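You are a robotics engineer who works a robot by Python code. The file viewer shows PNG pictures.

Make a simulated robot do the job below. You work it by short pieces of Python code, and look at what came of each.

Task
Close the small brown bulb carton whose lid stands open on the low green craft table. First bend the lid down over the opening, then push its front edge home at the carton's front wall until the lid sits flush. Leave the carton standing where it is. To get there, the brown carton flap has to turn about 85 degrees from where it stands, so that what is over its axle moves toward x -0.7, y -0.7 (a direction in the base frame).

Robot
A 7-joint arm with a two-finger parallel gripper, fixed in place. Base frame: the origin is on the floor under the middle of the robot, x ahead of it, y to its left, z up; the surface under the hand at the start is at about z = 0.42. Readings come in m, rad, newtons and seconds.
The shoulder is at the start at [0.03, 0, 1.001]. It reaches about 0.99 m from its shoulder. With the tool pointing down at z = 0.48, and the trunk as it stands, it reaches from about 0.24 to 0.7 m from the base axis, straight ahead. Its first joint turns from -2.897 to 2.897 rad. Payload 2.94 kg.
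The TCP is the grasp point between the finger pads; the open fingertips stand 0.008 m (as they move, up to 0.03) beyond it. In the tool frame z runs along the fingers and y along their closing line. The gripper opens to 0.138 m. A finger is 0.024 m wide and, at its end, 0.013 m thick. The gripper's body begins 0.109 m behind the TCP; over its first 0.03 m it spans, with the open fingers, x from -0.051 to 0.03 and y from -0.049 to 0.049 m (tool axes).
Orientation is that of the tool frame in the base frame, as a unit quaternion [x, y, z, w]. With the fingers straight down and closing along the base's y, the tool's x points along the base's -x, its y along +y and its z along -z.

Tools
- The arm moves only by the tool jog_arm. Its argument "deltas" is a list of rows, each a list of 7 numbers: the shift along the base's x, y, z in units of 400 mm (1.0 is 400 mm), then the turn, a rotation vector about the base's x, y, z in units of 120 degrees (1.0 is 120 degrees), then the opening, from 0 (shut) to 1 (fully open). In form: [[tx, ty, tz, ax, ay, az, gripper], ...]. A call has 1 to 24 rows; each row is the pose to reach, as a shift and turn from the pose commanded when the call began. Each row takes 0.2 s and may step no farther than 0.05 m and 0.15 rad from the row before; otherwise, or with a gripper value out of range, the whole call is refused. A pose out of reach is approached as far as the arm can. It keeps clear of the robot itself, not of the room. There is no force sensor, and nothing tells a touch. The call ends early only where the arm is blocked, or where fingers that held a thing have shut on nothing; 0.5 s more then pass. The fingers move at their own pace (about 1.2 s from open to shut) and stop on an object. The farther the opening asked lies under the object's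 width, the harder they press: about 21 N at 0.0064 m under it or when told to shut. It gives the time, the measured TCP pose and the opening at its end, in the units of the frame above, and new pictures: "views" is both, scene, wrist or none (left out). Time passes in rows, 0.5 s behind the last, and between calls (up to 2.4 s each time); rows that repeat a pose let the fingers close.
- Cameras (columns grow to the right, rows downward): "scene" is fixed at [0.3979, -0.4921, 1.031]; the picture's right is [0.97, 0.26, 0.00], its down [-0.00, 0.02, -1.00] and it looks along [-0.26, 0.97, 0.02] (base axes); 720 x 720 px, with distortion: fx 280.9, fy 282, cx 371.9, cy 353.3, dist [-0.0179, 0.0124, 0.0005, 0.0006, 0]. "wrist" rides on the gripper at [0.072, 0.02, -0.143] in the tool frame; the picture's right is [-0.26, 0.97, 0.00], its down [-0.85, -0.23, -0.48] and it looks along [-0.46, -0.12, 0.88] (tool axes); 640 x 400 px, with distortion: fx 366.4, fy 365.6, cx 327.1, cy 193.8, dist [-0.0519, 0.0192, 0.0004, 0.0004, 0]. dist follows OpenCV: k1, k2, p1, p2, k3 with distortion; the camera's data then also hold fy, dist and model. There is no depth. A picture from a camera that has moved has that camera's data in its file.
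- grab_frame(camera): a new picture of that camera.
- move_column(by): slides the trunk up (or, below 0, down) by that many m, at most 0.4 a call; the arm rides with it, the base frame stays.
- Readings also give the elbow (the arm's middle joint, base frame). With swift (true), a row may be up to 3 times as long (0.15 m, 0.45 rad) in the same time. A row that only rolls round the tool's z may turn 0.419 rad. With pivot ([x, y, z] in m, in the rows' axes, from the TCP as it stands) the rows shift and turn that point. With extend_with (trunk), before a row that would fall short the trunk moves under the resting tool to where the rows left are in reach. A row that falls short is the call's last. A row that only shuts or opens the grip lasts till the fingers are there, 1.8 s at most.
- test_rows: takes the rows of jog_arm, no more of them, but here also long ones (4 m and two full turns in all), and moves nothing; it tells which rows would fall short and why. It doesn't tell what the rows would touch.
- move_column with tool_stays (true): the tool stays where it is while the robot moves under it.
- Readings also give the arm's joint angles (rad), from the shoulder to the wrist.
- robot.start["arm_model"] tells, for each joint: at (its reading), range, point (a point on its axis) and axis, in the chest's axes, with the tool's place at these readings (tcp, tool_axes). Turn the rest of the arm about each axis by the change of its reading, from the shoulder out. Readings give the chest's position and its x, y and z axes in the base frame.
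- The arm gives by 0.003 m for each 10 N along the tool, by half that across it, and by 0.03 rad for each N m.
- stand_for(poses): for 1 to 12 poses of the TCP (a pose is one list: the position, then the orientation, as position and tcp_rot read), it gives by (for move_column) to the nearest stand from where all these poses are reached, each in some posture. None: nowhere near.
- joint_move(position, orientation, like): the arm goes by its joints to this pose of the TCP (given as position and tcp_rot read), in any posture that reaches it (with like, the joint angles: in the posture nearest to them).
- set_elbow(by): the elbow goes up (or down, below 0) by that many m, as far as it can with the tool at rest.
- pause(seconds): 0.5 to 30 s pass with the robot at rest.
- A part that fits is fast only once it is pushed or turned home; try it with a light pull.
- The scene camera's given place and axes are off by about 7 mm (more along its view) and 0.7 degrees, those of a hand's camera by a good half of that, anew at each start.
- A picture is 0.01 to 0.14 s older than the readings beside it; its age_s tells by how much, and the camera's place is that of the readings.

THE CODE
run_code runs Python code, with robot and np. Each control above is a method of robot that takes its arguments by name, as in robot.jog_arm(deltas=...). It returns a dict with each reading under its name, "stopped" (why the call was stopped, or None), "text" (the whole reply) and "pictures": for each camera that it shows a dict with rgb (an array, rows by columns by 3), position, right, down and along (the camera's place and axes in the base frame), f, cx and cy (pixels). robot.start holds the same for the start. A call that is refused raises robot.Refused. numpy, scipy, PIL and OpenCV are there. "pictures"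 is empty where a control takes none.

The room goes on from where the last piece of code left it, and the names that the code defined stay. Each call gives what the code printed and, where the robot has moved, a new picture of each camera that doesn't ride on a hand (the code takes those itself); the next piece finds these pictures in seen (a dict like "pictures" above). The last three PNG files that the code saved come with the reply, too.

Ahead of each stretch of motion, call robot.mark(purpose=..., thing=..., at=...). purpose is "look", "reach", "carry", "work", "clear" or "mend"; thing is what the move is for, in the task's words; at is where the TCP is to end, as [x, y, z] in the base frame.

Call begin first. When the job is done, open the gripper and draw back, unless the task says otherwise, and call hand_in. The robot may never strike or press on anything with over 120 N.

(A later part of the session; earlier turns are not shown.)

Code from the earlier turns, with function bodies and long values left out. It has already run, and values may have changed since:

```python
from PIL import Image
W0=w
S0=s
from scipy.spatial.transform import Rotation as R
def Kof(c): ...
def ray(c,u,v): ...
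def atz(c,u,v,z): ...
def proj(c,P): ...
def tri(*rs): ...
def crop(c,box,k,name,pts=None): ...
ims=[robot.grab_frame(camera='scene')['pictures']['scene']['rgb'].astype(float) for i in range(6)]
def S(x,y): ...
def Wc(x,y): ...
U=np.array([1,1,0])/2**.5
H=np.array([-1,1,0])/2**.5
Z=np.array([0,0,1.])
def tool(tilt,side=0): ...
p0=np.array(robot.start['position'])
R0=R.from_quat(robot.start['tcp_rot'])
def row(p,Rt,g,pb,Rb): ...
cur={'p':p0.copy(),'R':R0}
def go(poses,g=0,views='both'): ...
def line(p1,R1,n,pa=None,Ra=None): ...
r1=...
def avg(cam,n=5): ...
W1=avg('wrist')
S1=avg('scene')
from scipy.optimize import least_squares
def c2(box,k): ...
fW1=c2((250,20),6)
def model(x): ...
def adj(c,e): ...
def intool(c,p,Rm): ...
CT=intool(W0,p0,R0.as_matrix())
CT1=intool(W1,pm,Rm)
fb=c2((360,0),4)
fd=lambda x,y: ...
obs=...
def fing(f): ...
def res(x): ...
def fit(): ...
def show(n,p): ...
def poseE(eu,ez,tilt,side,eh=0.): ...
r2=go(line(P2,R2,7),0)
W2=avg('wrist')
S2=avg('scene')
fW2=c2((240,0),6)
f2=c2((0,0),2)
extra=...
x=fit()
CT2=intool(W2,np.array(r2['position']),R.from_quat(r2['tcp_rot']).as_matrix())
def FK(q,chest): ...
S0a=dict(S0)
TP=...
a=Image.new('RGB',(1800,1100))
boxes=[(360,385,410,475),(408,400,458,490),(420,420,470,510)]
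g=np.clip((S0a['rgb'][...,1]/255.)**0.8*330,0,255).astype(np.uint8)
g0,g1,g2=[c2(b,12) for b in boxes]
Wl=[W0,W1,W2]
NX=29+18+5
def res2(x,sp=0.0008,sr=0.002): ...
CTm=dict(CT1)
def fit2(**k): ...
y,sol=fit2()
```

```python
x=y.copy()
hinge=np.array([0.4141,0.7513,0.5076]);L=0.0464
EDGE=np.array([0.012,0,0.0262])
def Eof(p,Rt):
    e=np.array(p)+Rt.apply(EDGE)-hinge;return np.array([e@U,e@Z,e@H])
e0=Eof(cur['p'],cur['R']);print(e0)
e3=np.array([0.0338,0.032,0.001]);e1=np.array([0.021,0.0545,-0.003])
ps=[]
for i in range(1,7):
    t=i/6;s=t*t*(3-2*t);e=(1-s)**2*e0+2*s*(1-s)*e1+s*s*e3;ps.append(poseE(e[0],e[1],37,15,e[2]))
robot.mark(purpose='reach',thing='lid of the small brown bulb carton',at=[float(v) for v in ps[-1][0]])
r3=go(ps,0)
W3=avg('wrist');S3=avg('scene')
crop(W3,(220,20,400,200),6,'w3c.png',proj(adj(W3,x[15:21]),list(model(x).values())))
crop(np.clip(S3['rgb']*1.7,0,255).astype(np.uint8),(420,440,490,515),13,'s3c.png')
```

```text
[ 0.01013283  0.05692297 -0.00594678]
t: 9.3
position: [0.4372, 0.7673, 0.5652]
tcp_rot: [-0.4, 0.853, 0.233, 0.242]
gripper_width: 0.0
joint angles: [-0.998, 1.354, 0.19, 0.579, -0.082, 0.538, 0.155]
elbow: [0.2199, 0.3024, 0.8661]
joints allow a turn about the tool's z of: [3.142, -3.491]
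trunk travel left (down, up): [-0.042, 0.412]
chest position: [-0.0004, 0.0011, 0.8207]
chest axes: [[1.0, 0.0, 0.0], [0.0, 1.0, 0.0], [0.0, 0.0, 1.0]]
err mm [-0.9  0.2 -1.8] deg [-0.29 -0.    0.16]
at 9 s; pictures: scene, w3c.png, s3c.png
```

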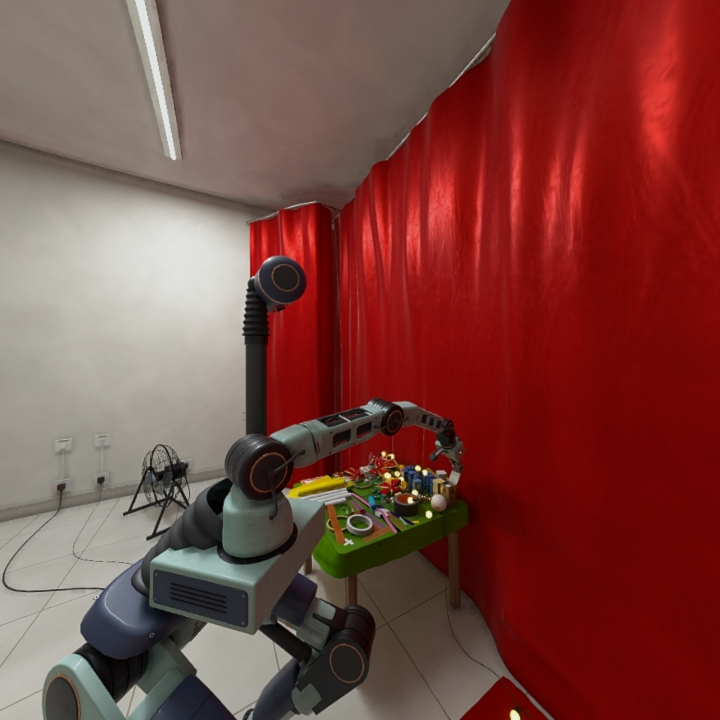

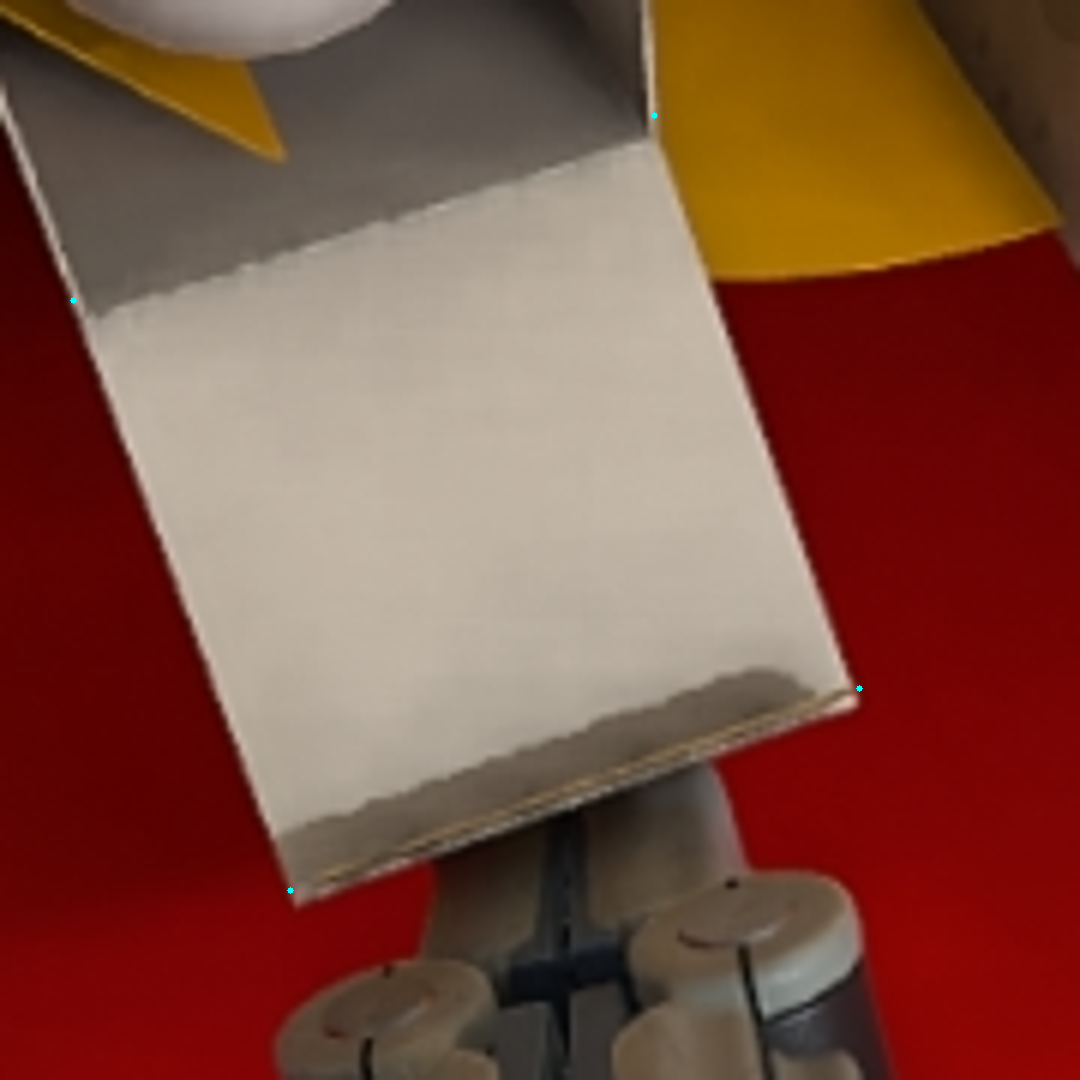

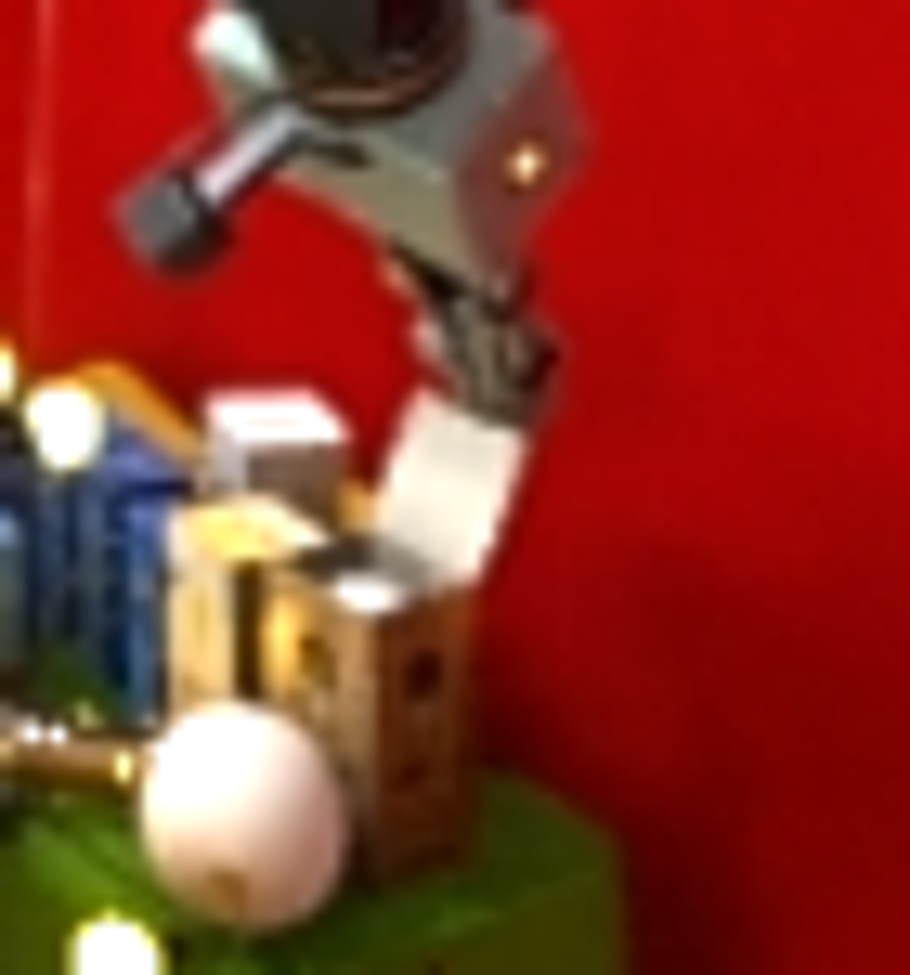

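```python
fW3=c2((220,20),6)
def pose_of(r):return np.array(r['position']),R.from_quat(r['tcp_rot'])
def relfit(W,r,pts,phi0,fixphi=False):
    # carton shift (u,z,h) and lid angle from one wrist picture
    c=adj(W,x[15:21])
    def f(v):
        xx=x.copy();xx[:3]+=v[0]*U+v[1]*Z+v[2]*H;xx[7]=v[3];xx[3]+=v[4];m=model(xx)
        o=np.concatenate([(proj(c,m[n])[0]-uv)/0.5 for n,uv in pts.items()])
        return np.r_[o,v[:3]/0.002,v[4]/0.02,(v[3]-np.radians(phi0))/(0.02 if fixphi else 2)]
    s=least_squares(f,[0,0,0,np.radians(phi0),0],x_scale='jac');v=s.x
    xx=x.copy();xx[:3]+=v[0]*U+v[1]*Z+v[2]*H;xx[7]=v[3];xx[3]+=v[4];m=model(xx);p,Rt=pose_of(r)
    print('shift mm',(v[:3]*1e3).round(1),'phi',np.degrees(v[3]).round(1),'yaw',np.degrees(v[4]).round(1),'res',s.fun.round(1))
    print('lid tip in tool',Rt.inv().apply((m['TL']+m['TR'])/2-p).round(4))
    return xx
_=relfit(W3,r3,dict(BL=fW3(660,137),BR=fW3(83,323),TL=fW3(862,704),TR=fW3(296,908)),118.5,True)
def arc(phi):
    f=np.radians(phi)
    k=np.clip((118-phi)/(118-25),0,1);k=k*k*(3-2*k)
    tilt=37-7*k;side=15-12*k;t=np.radians(tilt)
    ov=np.interp(phi,[25,60,90,118],[0.007,0.008,0.0095,0.012])
    l=np.array([-np.cos(f),np.sin(f)]);nrm=np.array([np.sin(f),np.cos(f)])
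    if phi>90-tilt: e=L*l+ov*np.array([np.sin(t),-np.cos(t)])
    else: e=(L-ov)*l
    e=e+0.0008*nrm
    return e,tilt,side
phis=[117,110,102,93,84,74,64,54,45,37,31,27,25]
ps=[]
for ph in phis:
    e,t,s_=arc(ph);print(ph,(e*1e3).round(1),round(t,1),round(s_,1));ps.append(poseE(e[0],e[1],t,s_,0.001))
print(robot.test_rows(deltas=[row(p,Rt,0,cur['p'],cur['R']) for p,Rt in ps])['text'])
print([round(np.linalg.norm(p-Rt.apply([0,0,.272])-[.03,0,.82]),3) for p,Rt in ps])
```

```text
shift mm [1.7 0.6 0.1] phi 118.5 yaw -0.0 res [-0.6  0.1 -0.4 -0.3  0.4  0.6  0.5 -0.3  0.9  0.3  0.  -0.   0. ]
lid tip in tool [0.0147 0.0019 0.0112]
117 [28.9 31.5] 37.0 15.0
110 [23.4 34.3] 36.9 14.7
102 [16.7 36.7] 36.4 14.1
93 [ 8.9 38.4] 35.8 12.9
84 [ 1.2 38.7] 34.9 11.4
74 [-7.2 37.6] 33.8 9.5
64 [-15.2  35.2] 32.7 7.6
54 [-22.   31.7] 31.6 5.8
45 [-26.9  28. ] 30.8 4.4
37 [-30.7  24.1] 30.3 3.5
31 [-33.2  20.9] 30.1 3.1
27 [-34.7  18.6] 30.0 3.0
25 [-35.4  17.4] 30.0 3.0
every row is in reach
[np.float64(0.694), np.float64(0.689), np.float64(0.685), np.float64(0.681), np.float64(0.678), np.float64(0.676), np.float64(0.676), np.float64(0.676), np.float64(0.677), np.float64(0.678), np.float64(0.677), np.float64(0.676), np.float64(0.676)]
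at 9 s; pictures: scene
```

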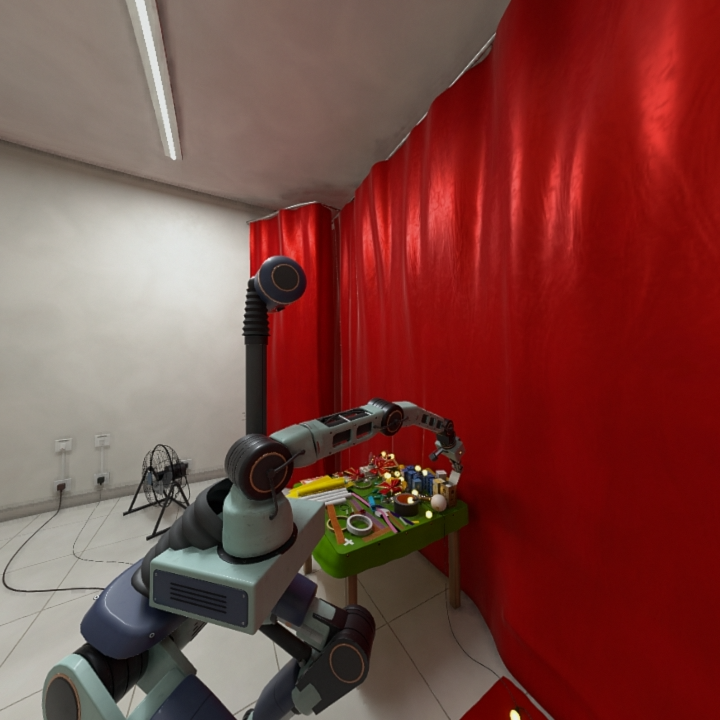

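```python
hinge=hinge+0.0008*U+0.0005*Z
ps=[]
for ph,up in zip([119,113,104,94,84,74,64,54,45,37,31,27],[.0018,.0016,.001,.0005]+[0]*8):
    e,t,s_=arc(ph);ps.append(poseE(e[0],e[1]+up,t,s_,0.001))
robot.mark(purpose='work',thing='lid of the small brown bulb carton: bend it down over the opening',at=[float(v) for v in ps[-1][0]])
r4=go(ps,0)
W4=avg('wrist');S4=avg('scene')
xx=x.copy();xx[7]=np.radians(27)
crop(W4,(0,0,640,400),2,'w4.png')
crop(W4,(220,20,400,200),6,'w4c.png',proj(adj(W4,x[15:21]),list(model(xx).values())))
crop(np.clip(S4['rgb']*1.7,0,255).astype(np.uint8),(420,440,490,515),13,'s4c.png')
```

```text
t: 11.9
position: [0.3878, 0.725, 0.5549]
tcp_rot: [-0.378, 0.889, 0.125, 0.228]
gripper_width: 0.0
joint angles: [-1.178, 1.203, -0.061, 0.843, -0.14, 0.593, 0.466]
elbow: [0.1667, 0.3226, 0.9197]
joints allow a turn about the tool's z of: [2.967, -3.84]
trunk travel left (down, up): [-0.042, 0.412]
chest position: [-0.0004, 0.0011, 0.8207]
chest axes: [[1.0, 0.0, 0.0], [0.0, 1.0, 0.0], [0.0, 0.0, 1.0]]
err mm [-0.7 -0.2 -0.4] deg [0.14 0.2  0.33]
at 12 s; pictures: scene, w4.png, w4c.png, s4c.png
```

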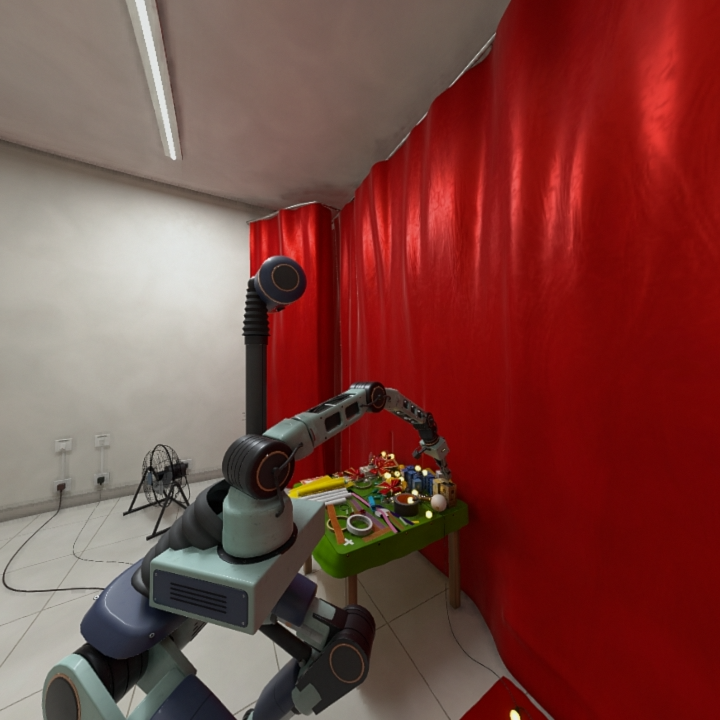

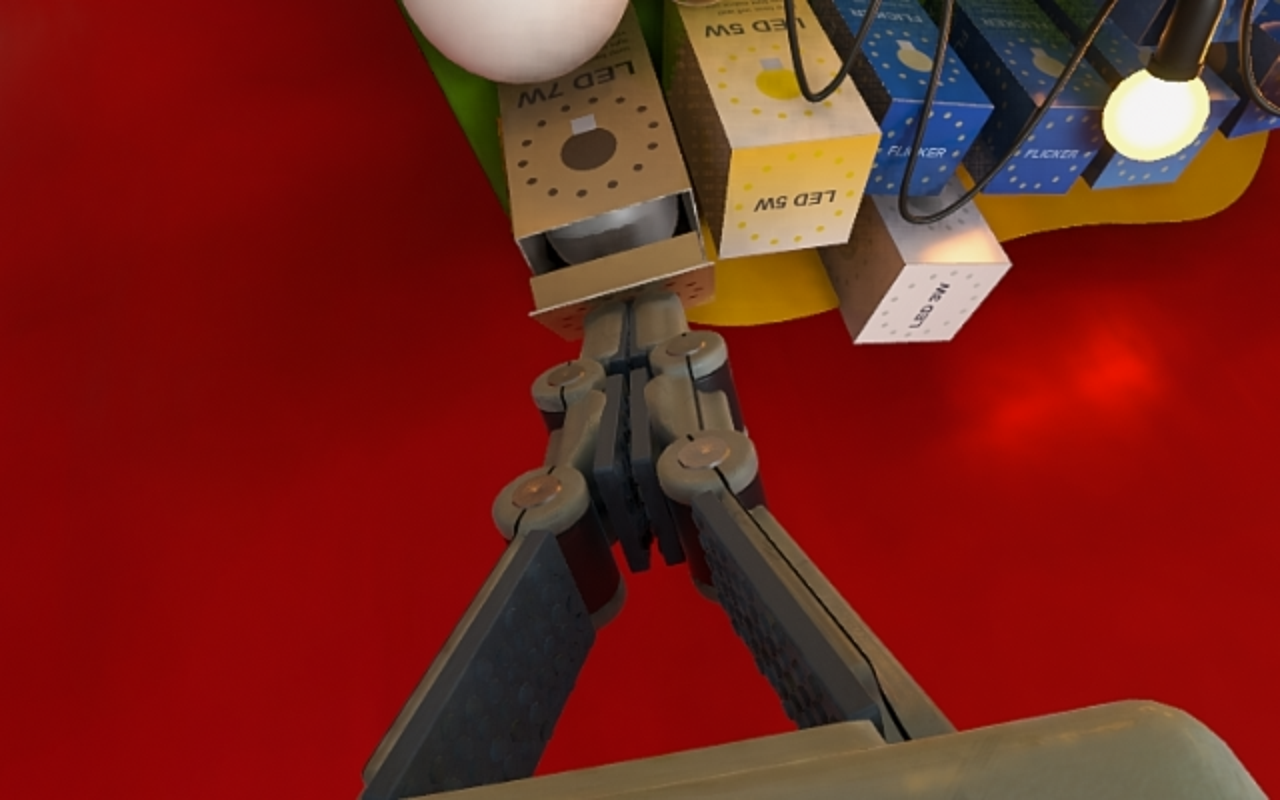

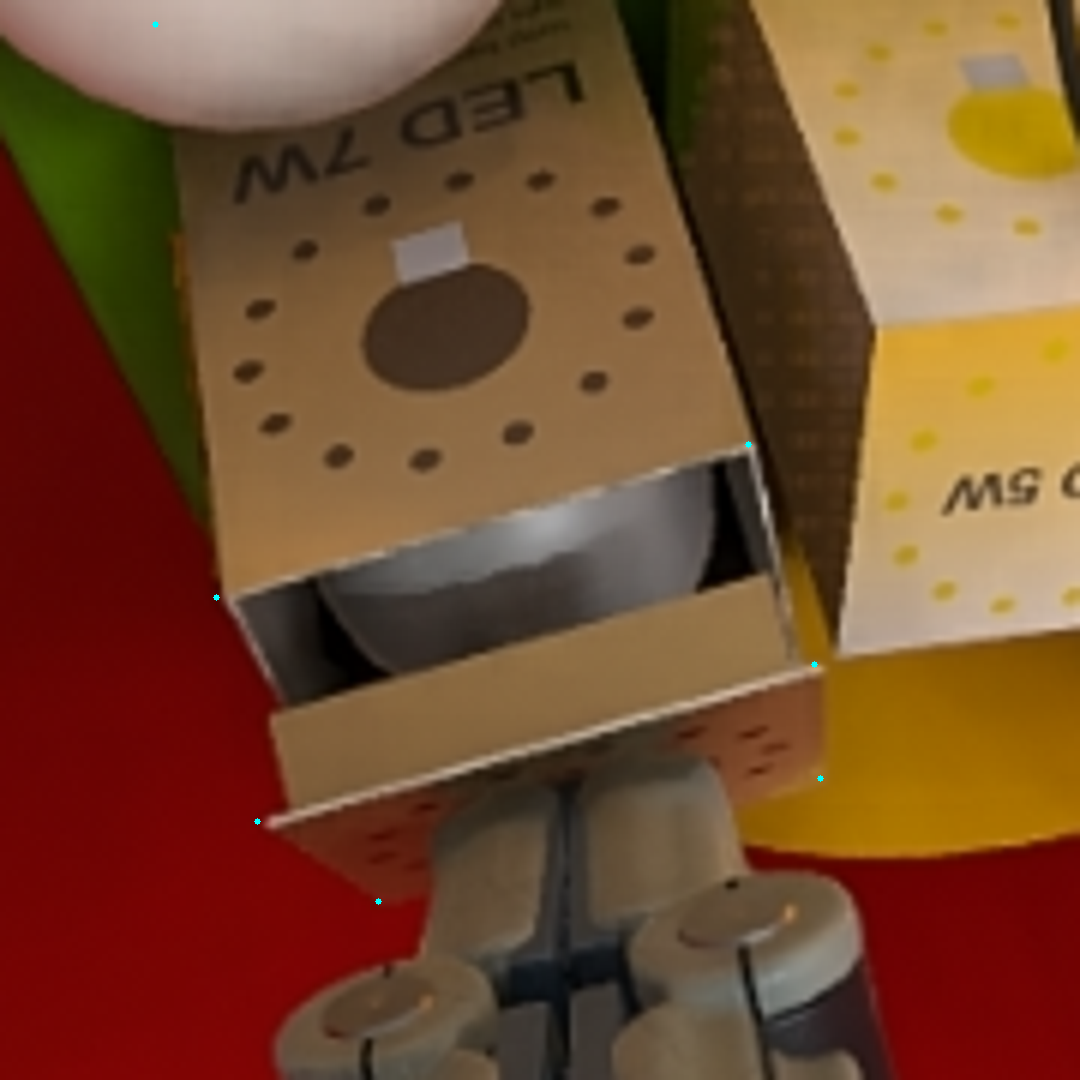

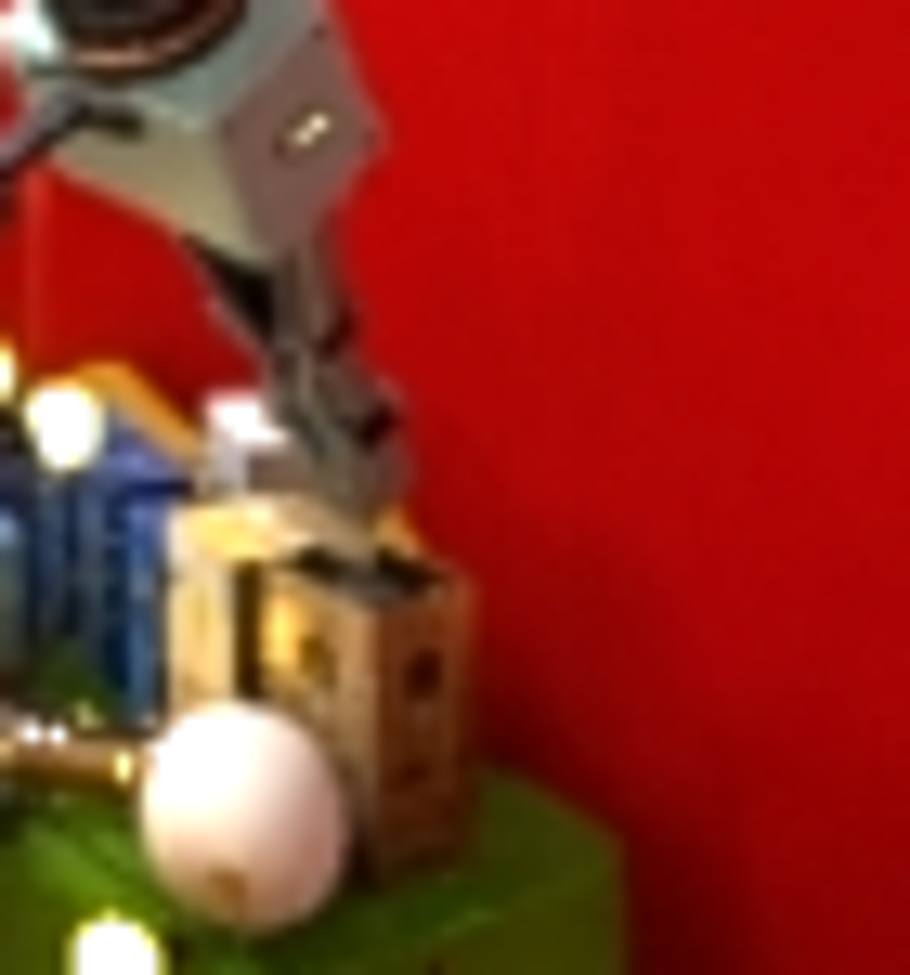

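```python
xx=relfit(W4,r4,dict(FL=fW3(751,446),FR=fW3(226,596),TL=fW3(822,666),TR=fW3(264,822),BL=fW3(825,781),BR=fW3(388,905)),27)
c=adj(W4,x[15:21])
def f(v):
    r0,ln,a,hw=v;ph=xx[7];l=-np.cos(ph)*U+np.sin(ph)*Z;n=-np.sin(ph)*U-np.cos(ph)*Z
    b=xx[:3]+r0*l;t=b+ln*(np.cos(a)*n+np.sin(a)*l)
    q=proj(c,[t-hw*H,t+hw*H,b-hw*H,b+hw*H])
    o=list((q[:2]-[fW3(270,714),fW3(768,573)]).ravel())
    for i,uv in enumerate([fW3(292,808),fW3(793,665)]):
        d=q[i+2]-q[i];d/=np.linalg.norm(d);e=np.array(uv)-q[i];o.append(d[0]*e[1]-d[1]*e[0])
    return np.r_[np.array(o)/.3,(r0-0.0452)/0.0005]
s=least_squares(f,[.045,.008,0,.0215],x_scale='jac');print(s.x,np.degrees(s.x[2]),s.fun.round(1),np.sqrt(np.diag(np.linalg.inv(s.jac.T@s.jac))))
r0,ln,a,hw=s.x;print('tab tip radius',np.hypot(r0+ln*np.sin(a),ln*np.cos(a)))
```

```text
shift mm [ 0.6 -0.1  0.6] phi 27.0 yaw 0.1 res [ 1.3 -0.  -0.5  1.2 -0.6 -0.   0.3  0.1  0.3 -0.5 -0.9 -1.   0.3 -0.1  0.3  0.1 -0. ]
lid tip in tool [ 0.0185 -0.0012  0.0208]
[ 0.04524291  0.00900359 -0.04341448  0.02105554] -2.487466372323586 [-0.   0.  -0.1  0.   0.2  0.3  0.1] [0.00045612 0.00033968 0.10816024 0.00010323]
tab tip radius 0.045745236529351786
at 12 s; pictures: none, as the robot has not moved
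```

```python
ps=[]
for ph,ov,sd_ in [(23,.0062,2.3),(17.5,.005,1.2),(12,.0045,.3),(8,.0045,0),(4.5,.0045,0),(1.5,.0045,0),(-.7,.0045,0),(-1.8,.0045,0)]:
    f_=np.radians(ph);e=(L-ov)*np.array([-np.cos(f_),np.sin(f_)])+0.0008*np.array([np.sin(f_),np.cos(f_)])
    ps.append(poseE(e[0],e[1],30,sd_,0.0007))
robot.mark(purpose='work',thing="lid's front edge: push it home at the carton's front wall",at=[float(v) for v in ps[-1][0]])
r5=go(ps,0)
W5=avg('wrist');S5=avg('scene')
xx=x.copy();xx[7]=0
crop(W5,(220,20,400,200),6,'w5c.png',proj(adj(W5,x[15:21]),list(model(xx).values())))
crop(W5,(255,110,375,190),12,'w5d.png')
crop(np.clip(S5['rgb']*1.7,0,255).astype(np.uint8),(420,440,490,515),13,'s5c.png')
```

```text
t: 13.7
position: [0.3825, 0.721, 0.538]
tcp_rot: [-0.37, 0.891, 0.1, 0.243]
gripper_width: 0.0
joint angles: [-1.236, 1.23, -0.131, 0.841, -0.166, 0.593, 0.55]
elbow: [0.1465, 0.3281, 0.9067]
joints allow a turn about the tool's z of: [2.793, -3.84]
trunk travel left (down, up): [-0.042, 0.412]
chest position: [-0.0005, 0.0008, 0.8208]
chest axes: [[1.0, 0.0, 0.0003], [0.0, 1.0, 0.0005], [-0.0003, -0.0005, 1.0]]
err mm [-0.1  0.2  1.7] deg [ 0.27 -0.4   0.08]
at 14 s; pictures: scene, w5c.png, w5d.png, s5c.png
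```

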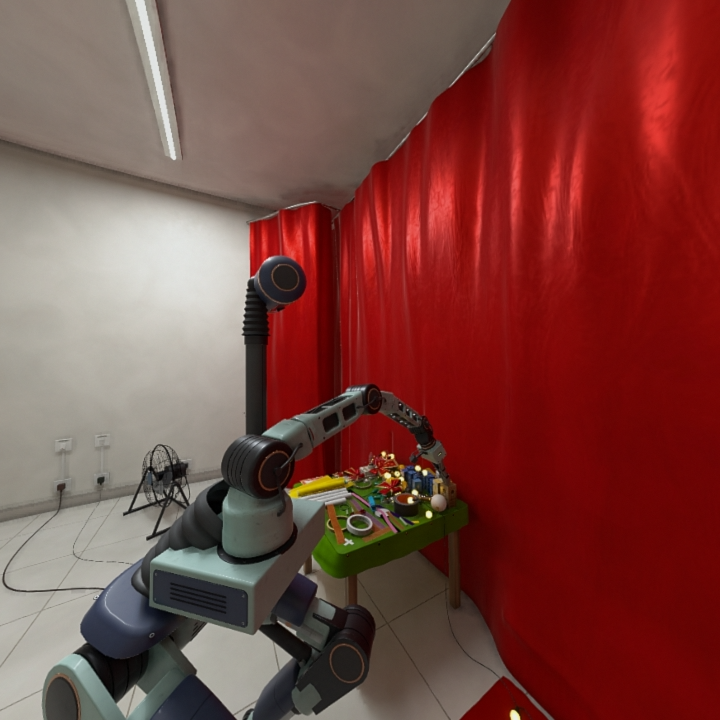

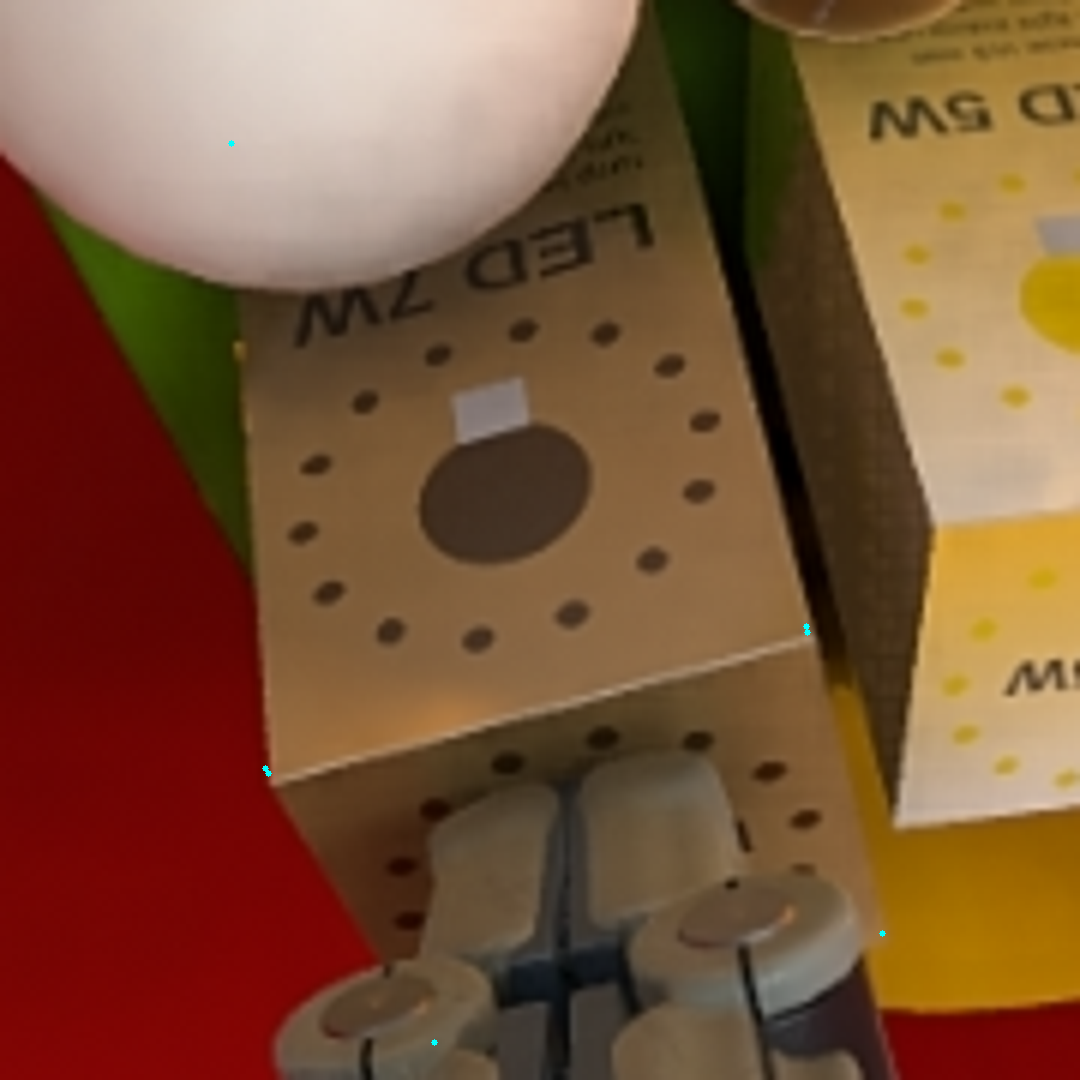

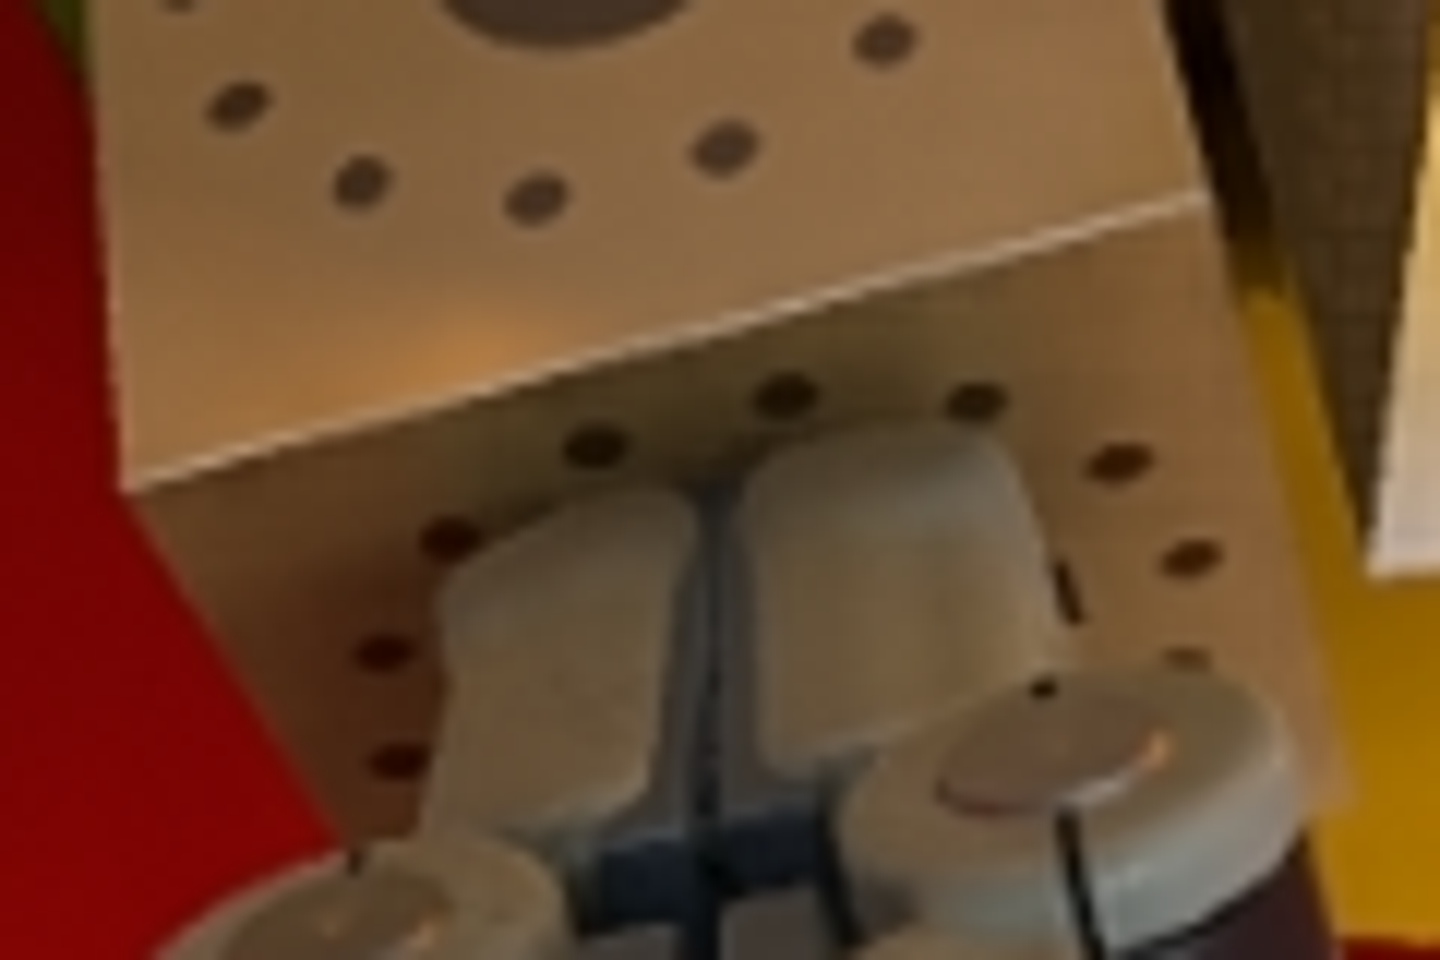

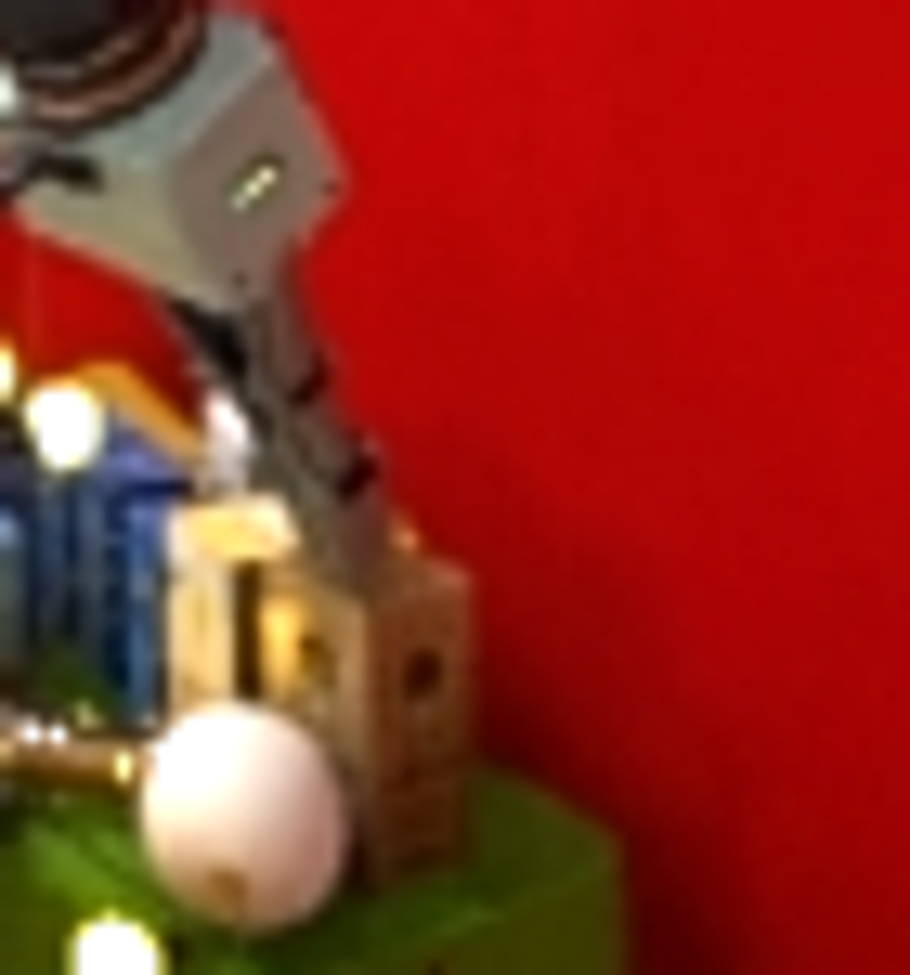

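```python
e0=Eof(cur['p'],cur['R']);e1=e0+[0,0.05,0];e2=e0+[-0.055,0.115,0]
ps=[];gs=[]
n=9
for i in range(1,n+1):
    t=i/n;s=t*t*(3-2*t);e=(1-s)**2*e0+2*s*(1-s)*e1+s*s*e2;ps.append(poseE(e[0],e[1],30,0,e[2]));gs.append(0 if i<=3 else (i-3)/(n-3))
robot.mark(purpose='clear',thing='small brown bulb carton',at=[float(v) for v in ps[-1][0]])
r6=go(ps,gs)
W6=avg('wrist');S6=avg('scene')
crop(W6,(0,0,640,400),2,'w6.png')
crop(W6,(250,50,360,160),10,'w6c.png',proj(adj(W6,x[15:21]),list(model(xx).values())))
a=Image.new('RGB',(1600,700))
for i,c in enumerate([S0a,S6]): a.paste(Image.fromarray(np.clip(c['rgb']*1.5,0,255).astype(np.uint8)).crop((320,430,480,570)).resize((800,700),Image.BICUBIC),(800*i,0))
a.save('cmp.png')
```

```text
t: 16.0
position: [0.3456, 0.6813, 0.6505]
tcp_rot: [-0.372, 0.891, 0.097, 0.24]
gripper_width: 0.1382
joint angles: [-1.297, 0.892, -0.148, 1.175, -0.183, 0.609, 0.565]
elbow: [0.1164, 0.2889, 1.0187]
joints allow a turn about the tool's z of: [2.967, -4.014]
trunk travel left (down, up): [-0.042, 0.412]
chest position: [-0.0004, 0.0011, 0.8207]
chest axes: [[1.0, 0.0, 0.0], [0.0, 1.0, 0.0], [0.0, 0.0, 1.0]]
err mm [ 1.9 -0.6 -0.8] deg [-0.22 -0.24  0.23]
at 16 s; pictures: scene, w6.png, w6c.png, cmp.png
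```

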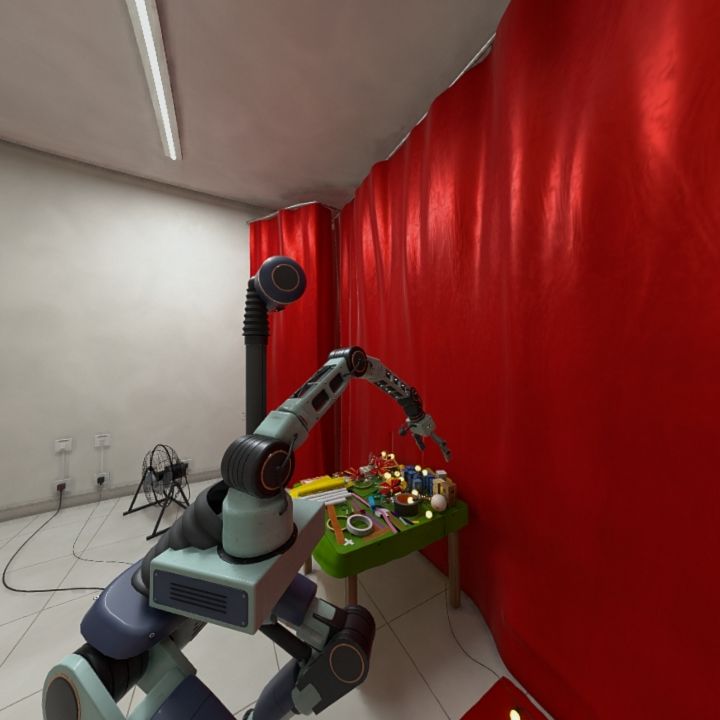

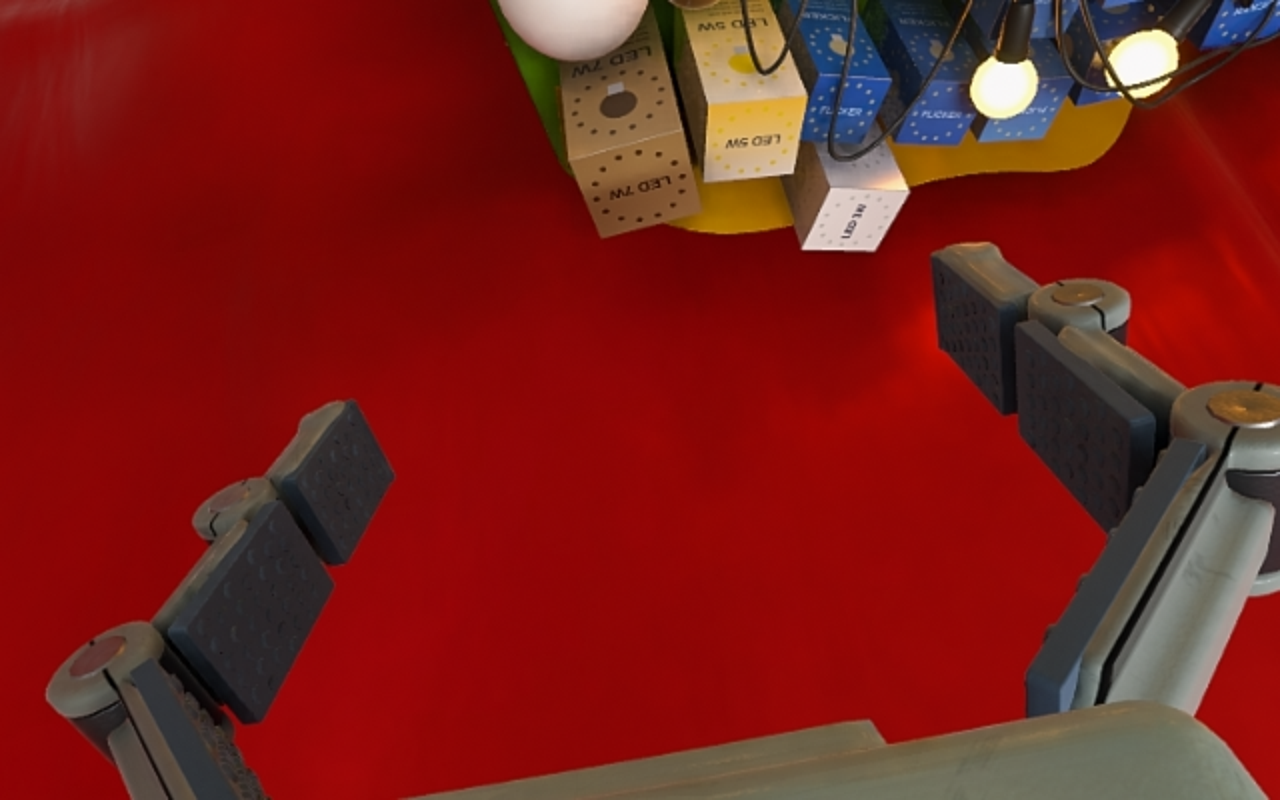

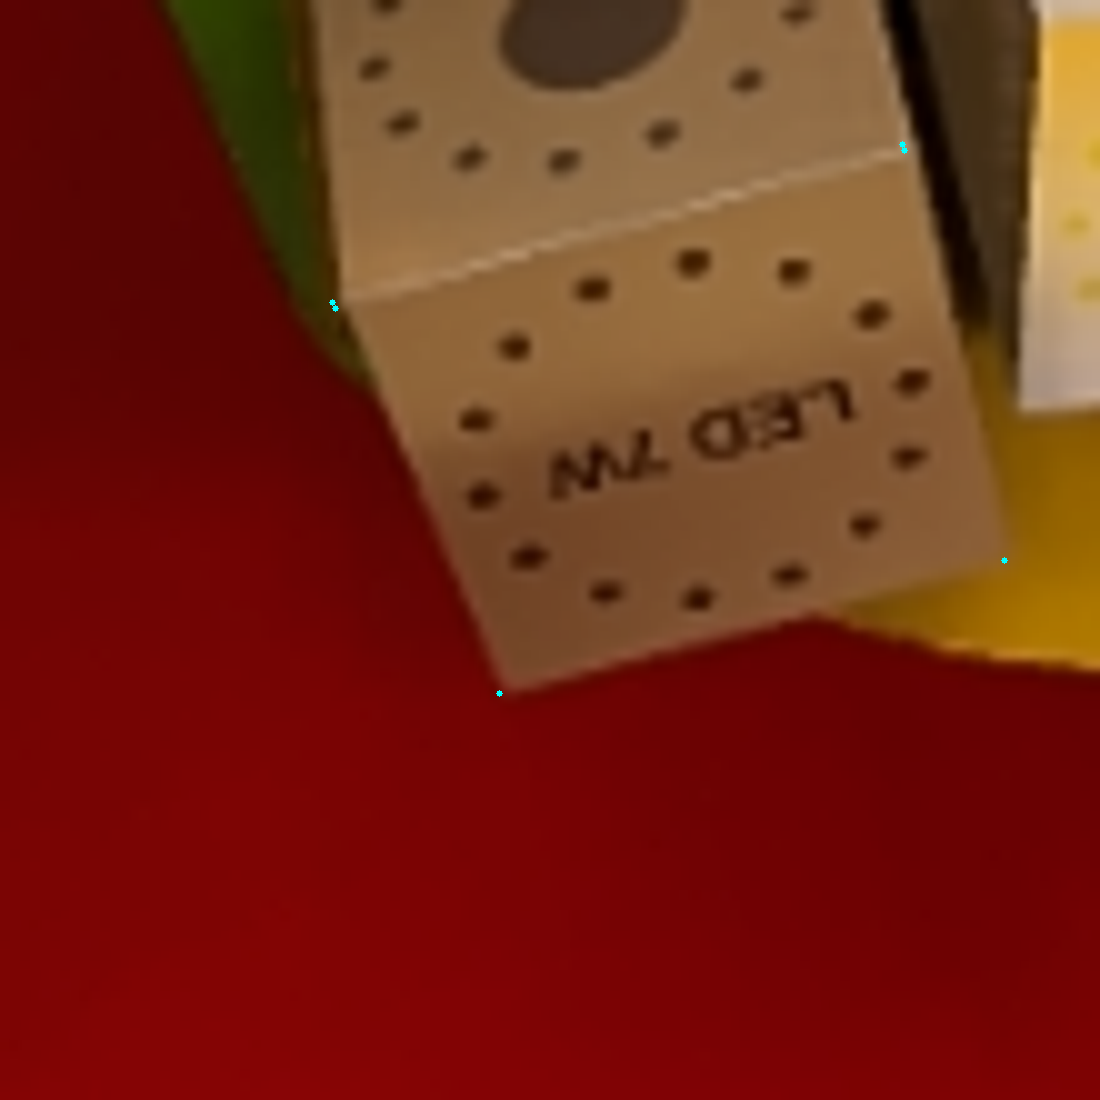

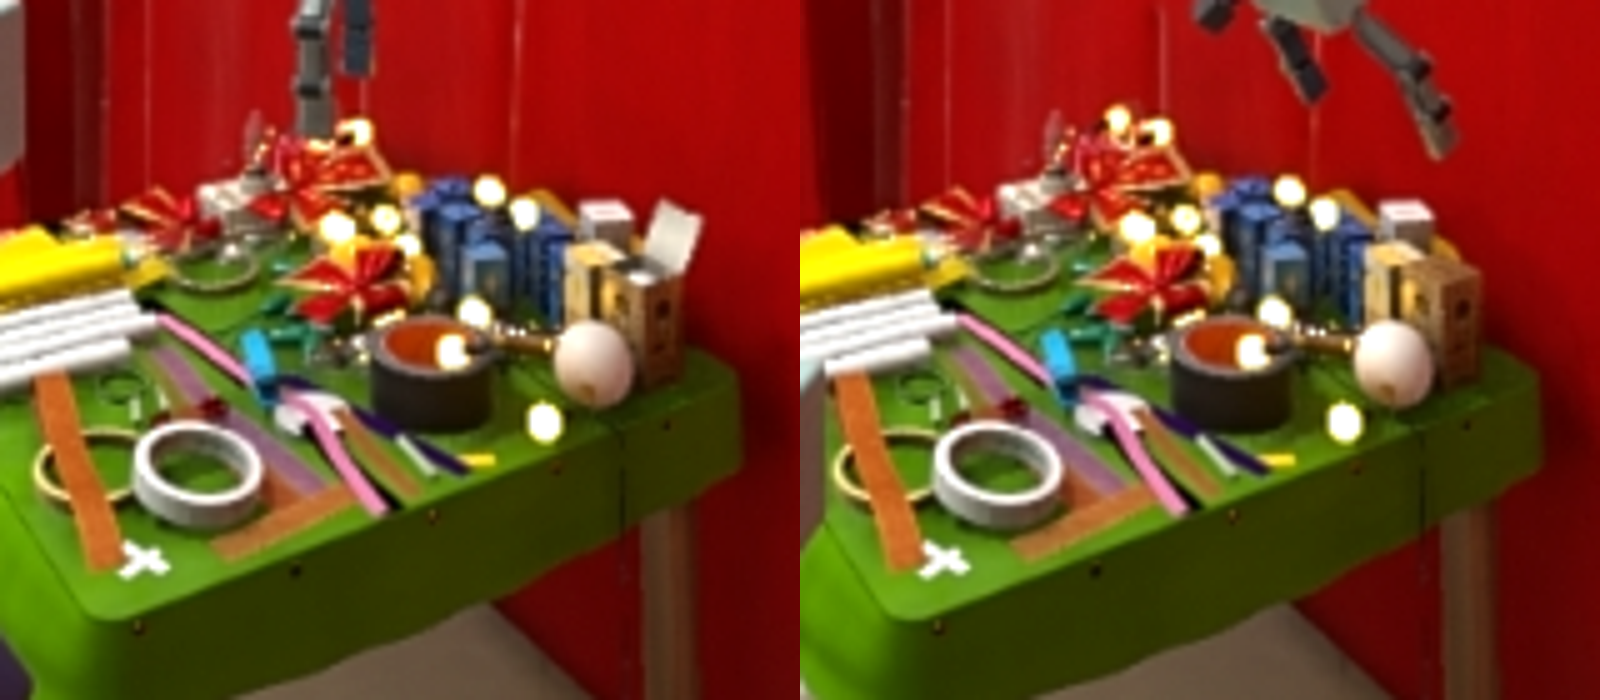

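Request:
hand_in()

```text
Handed in.
```

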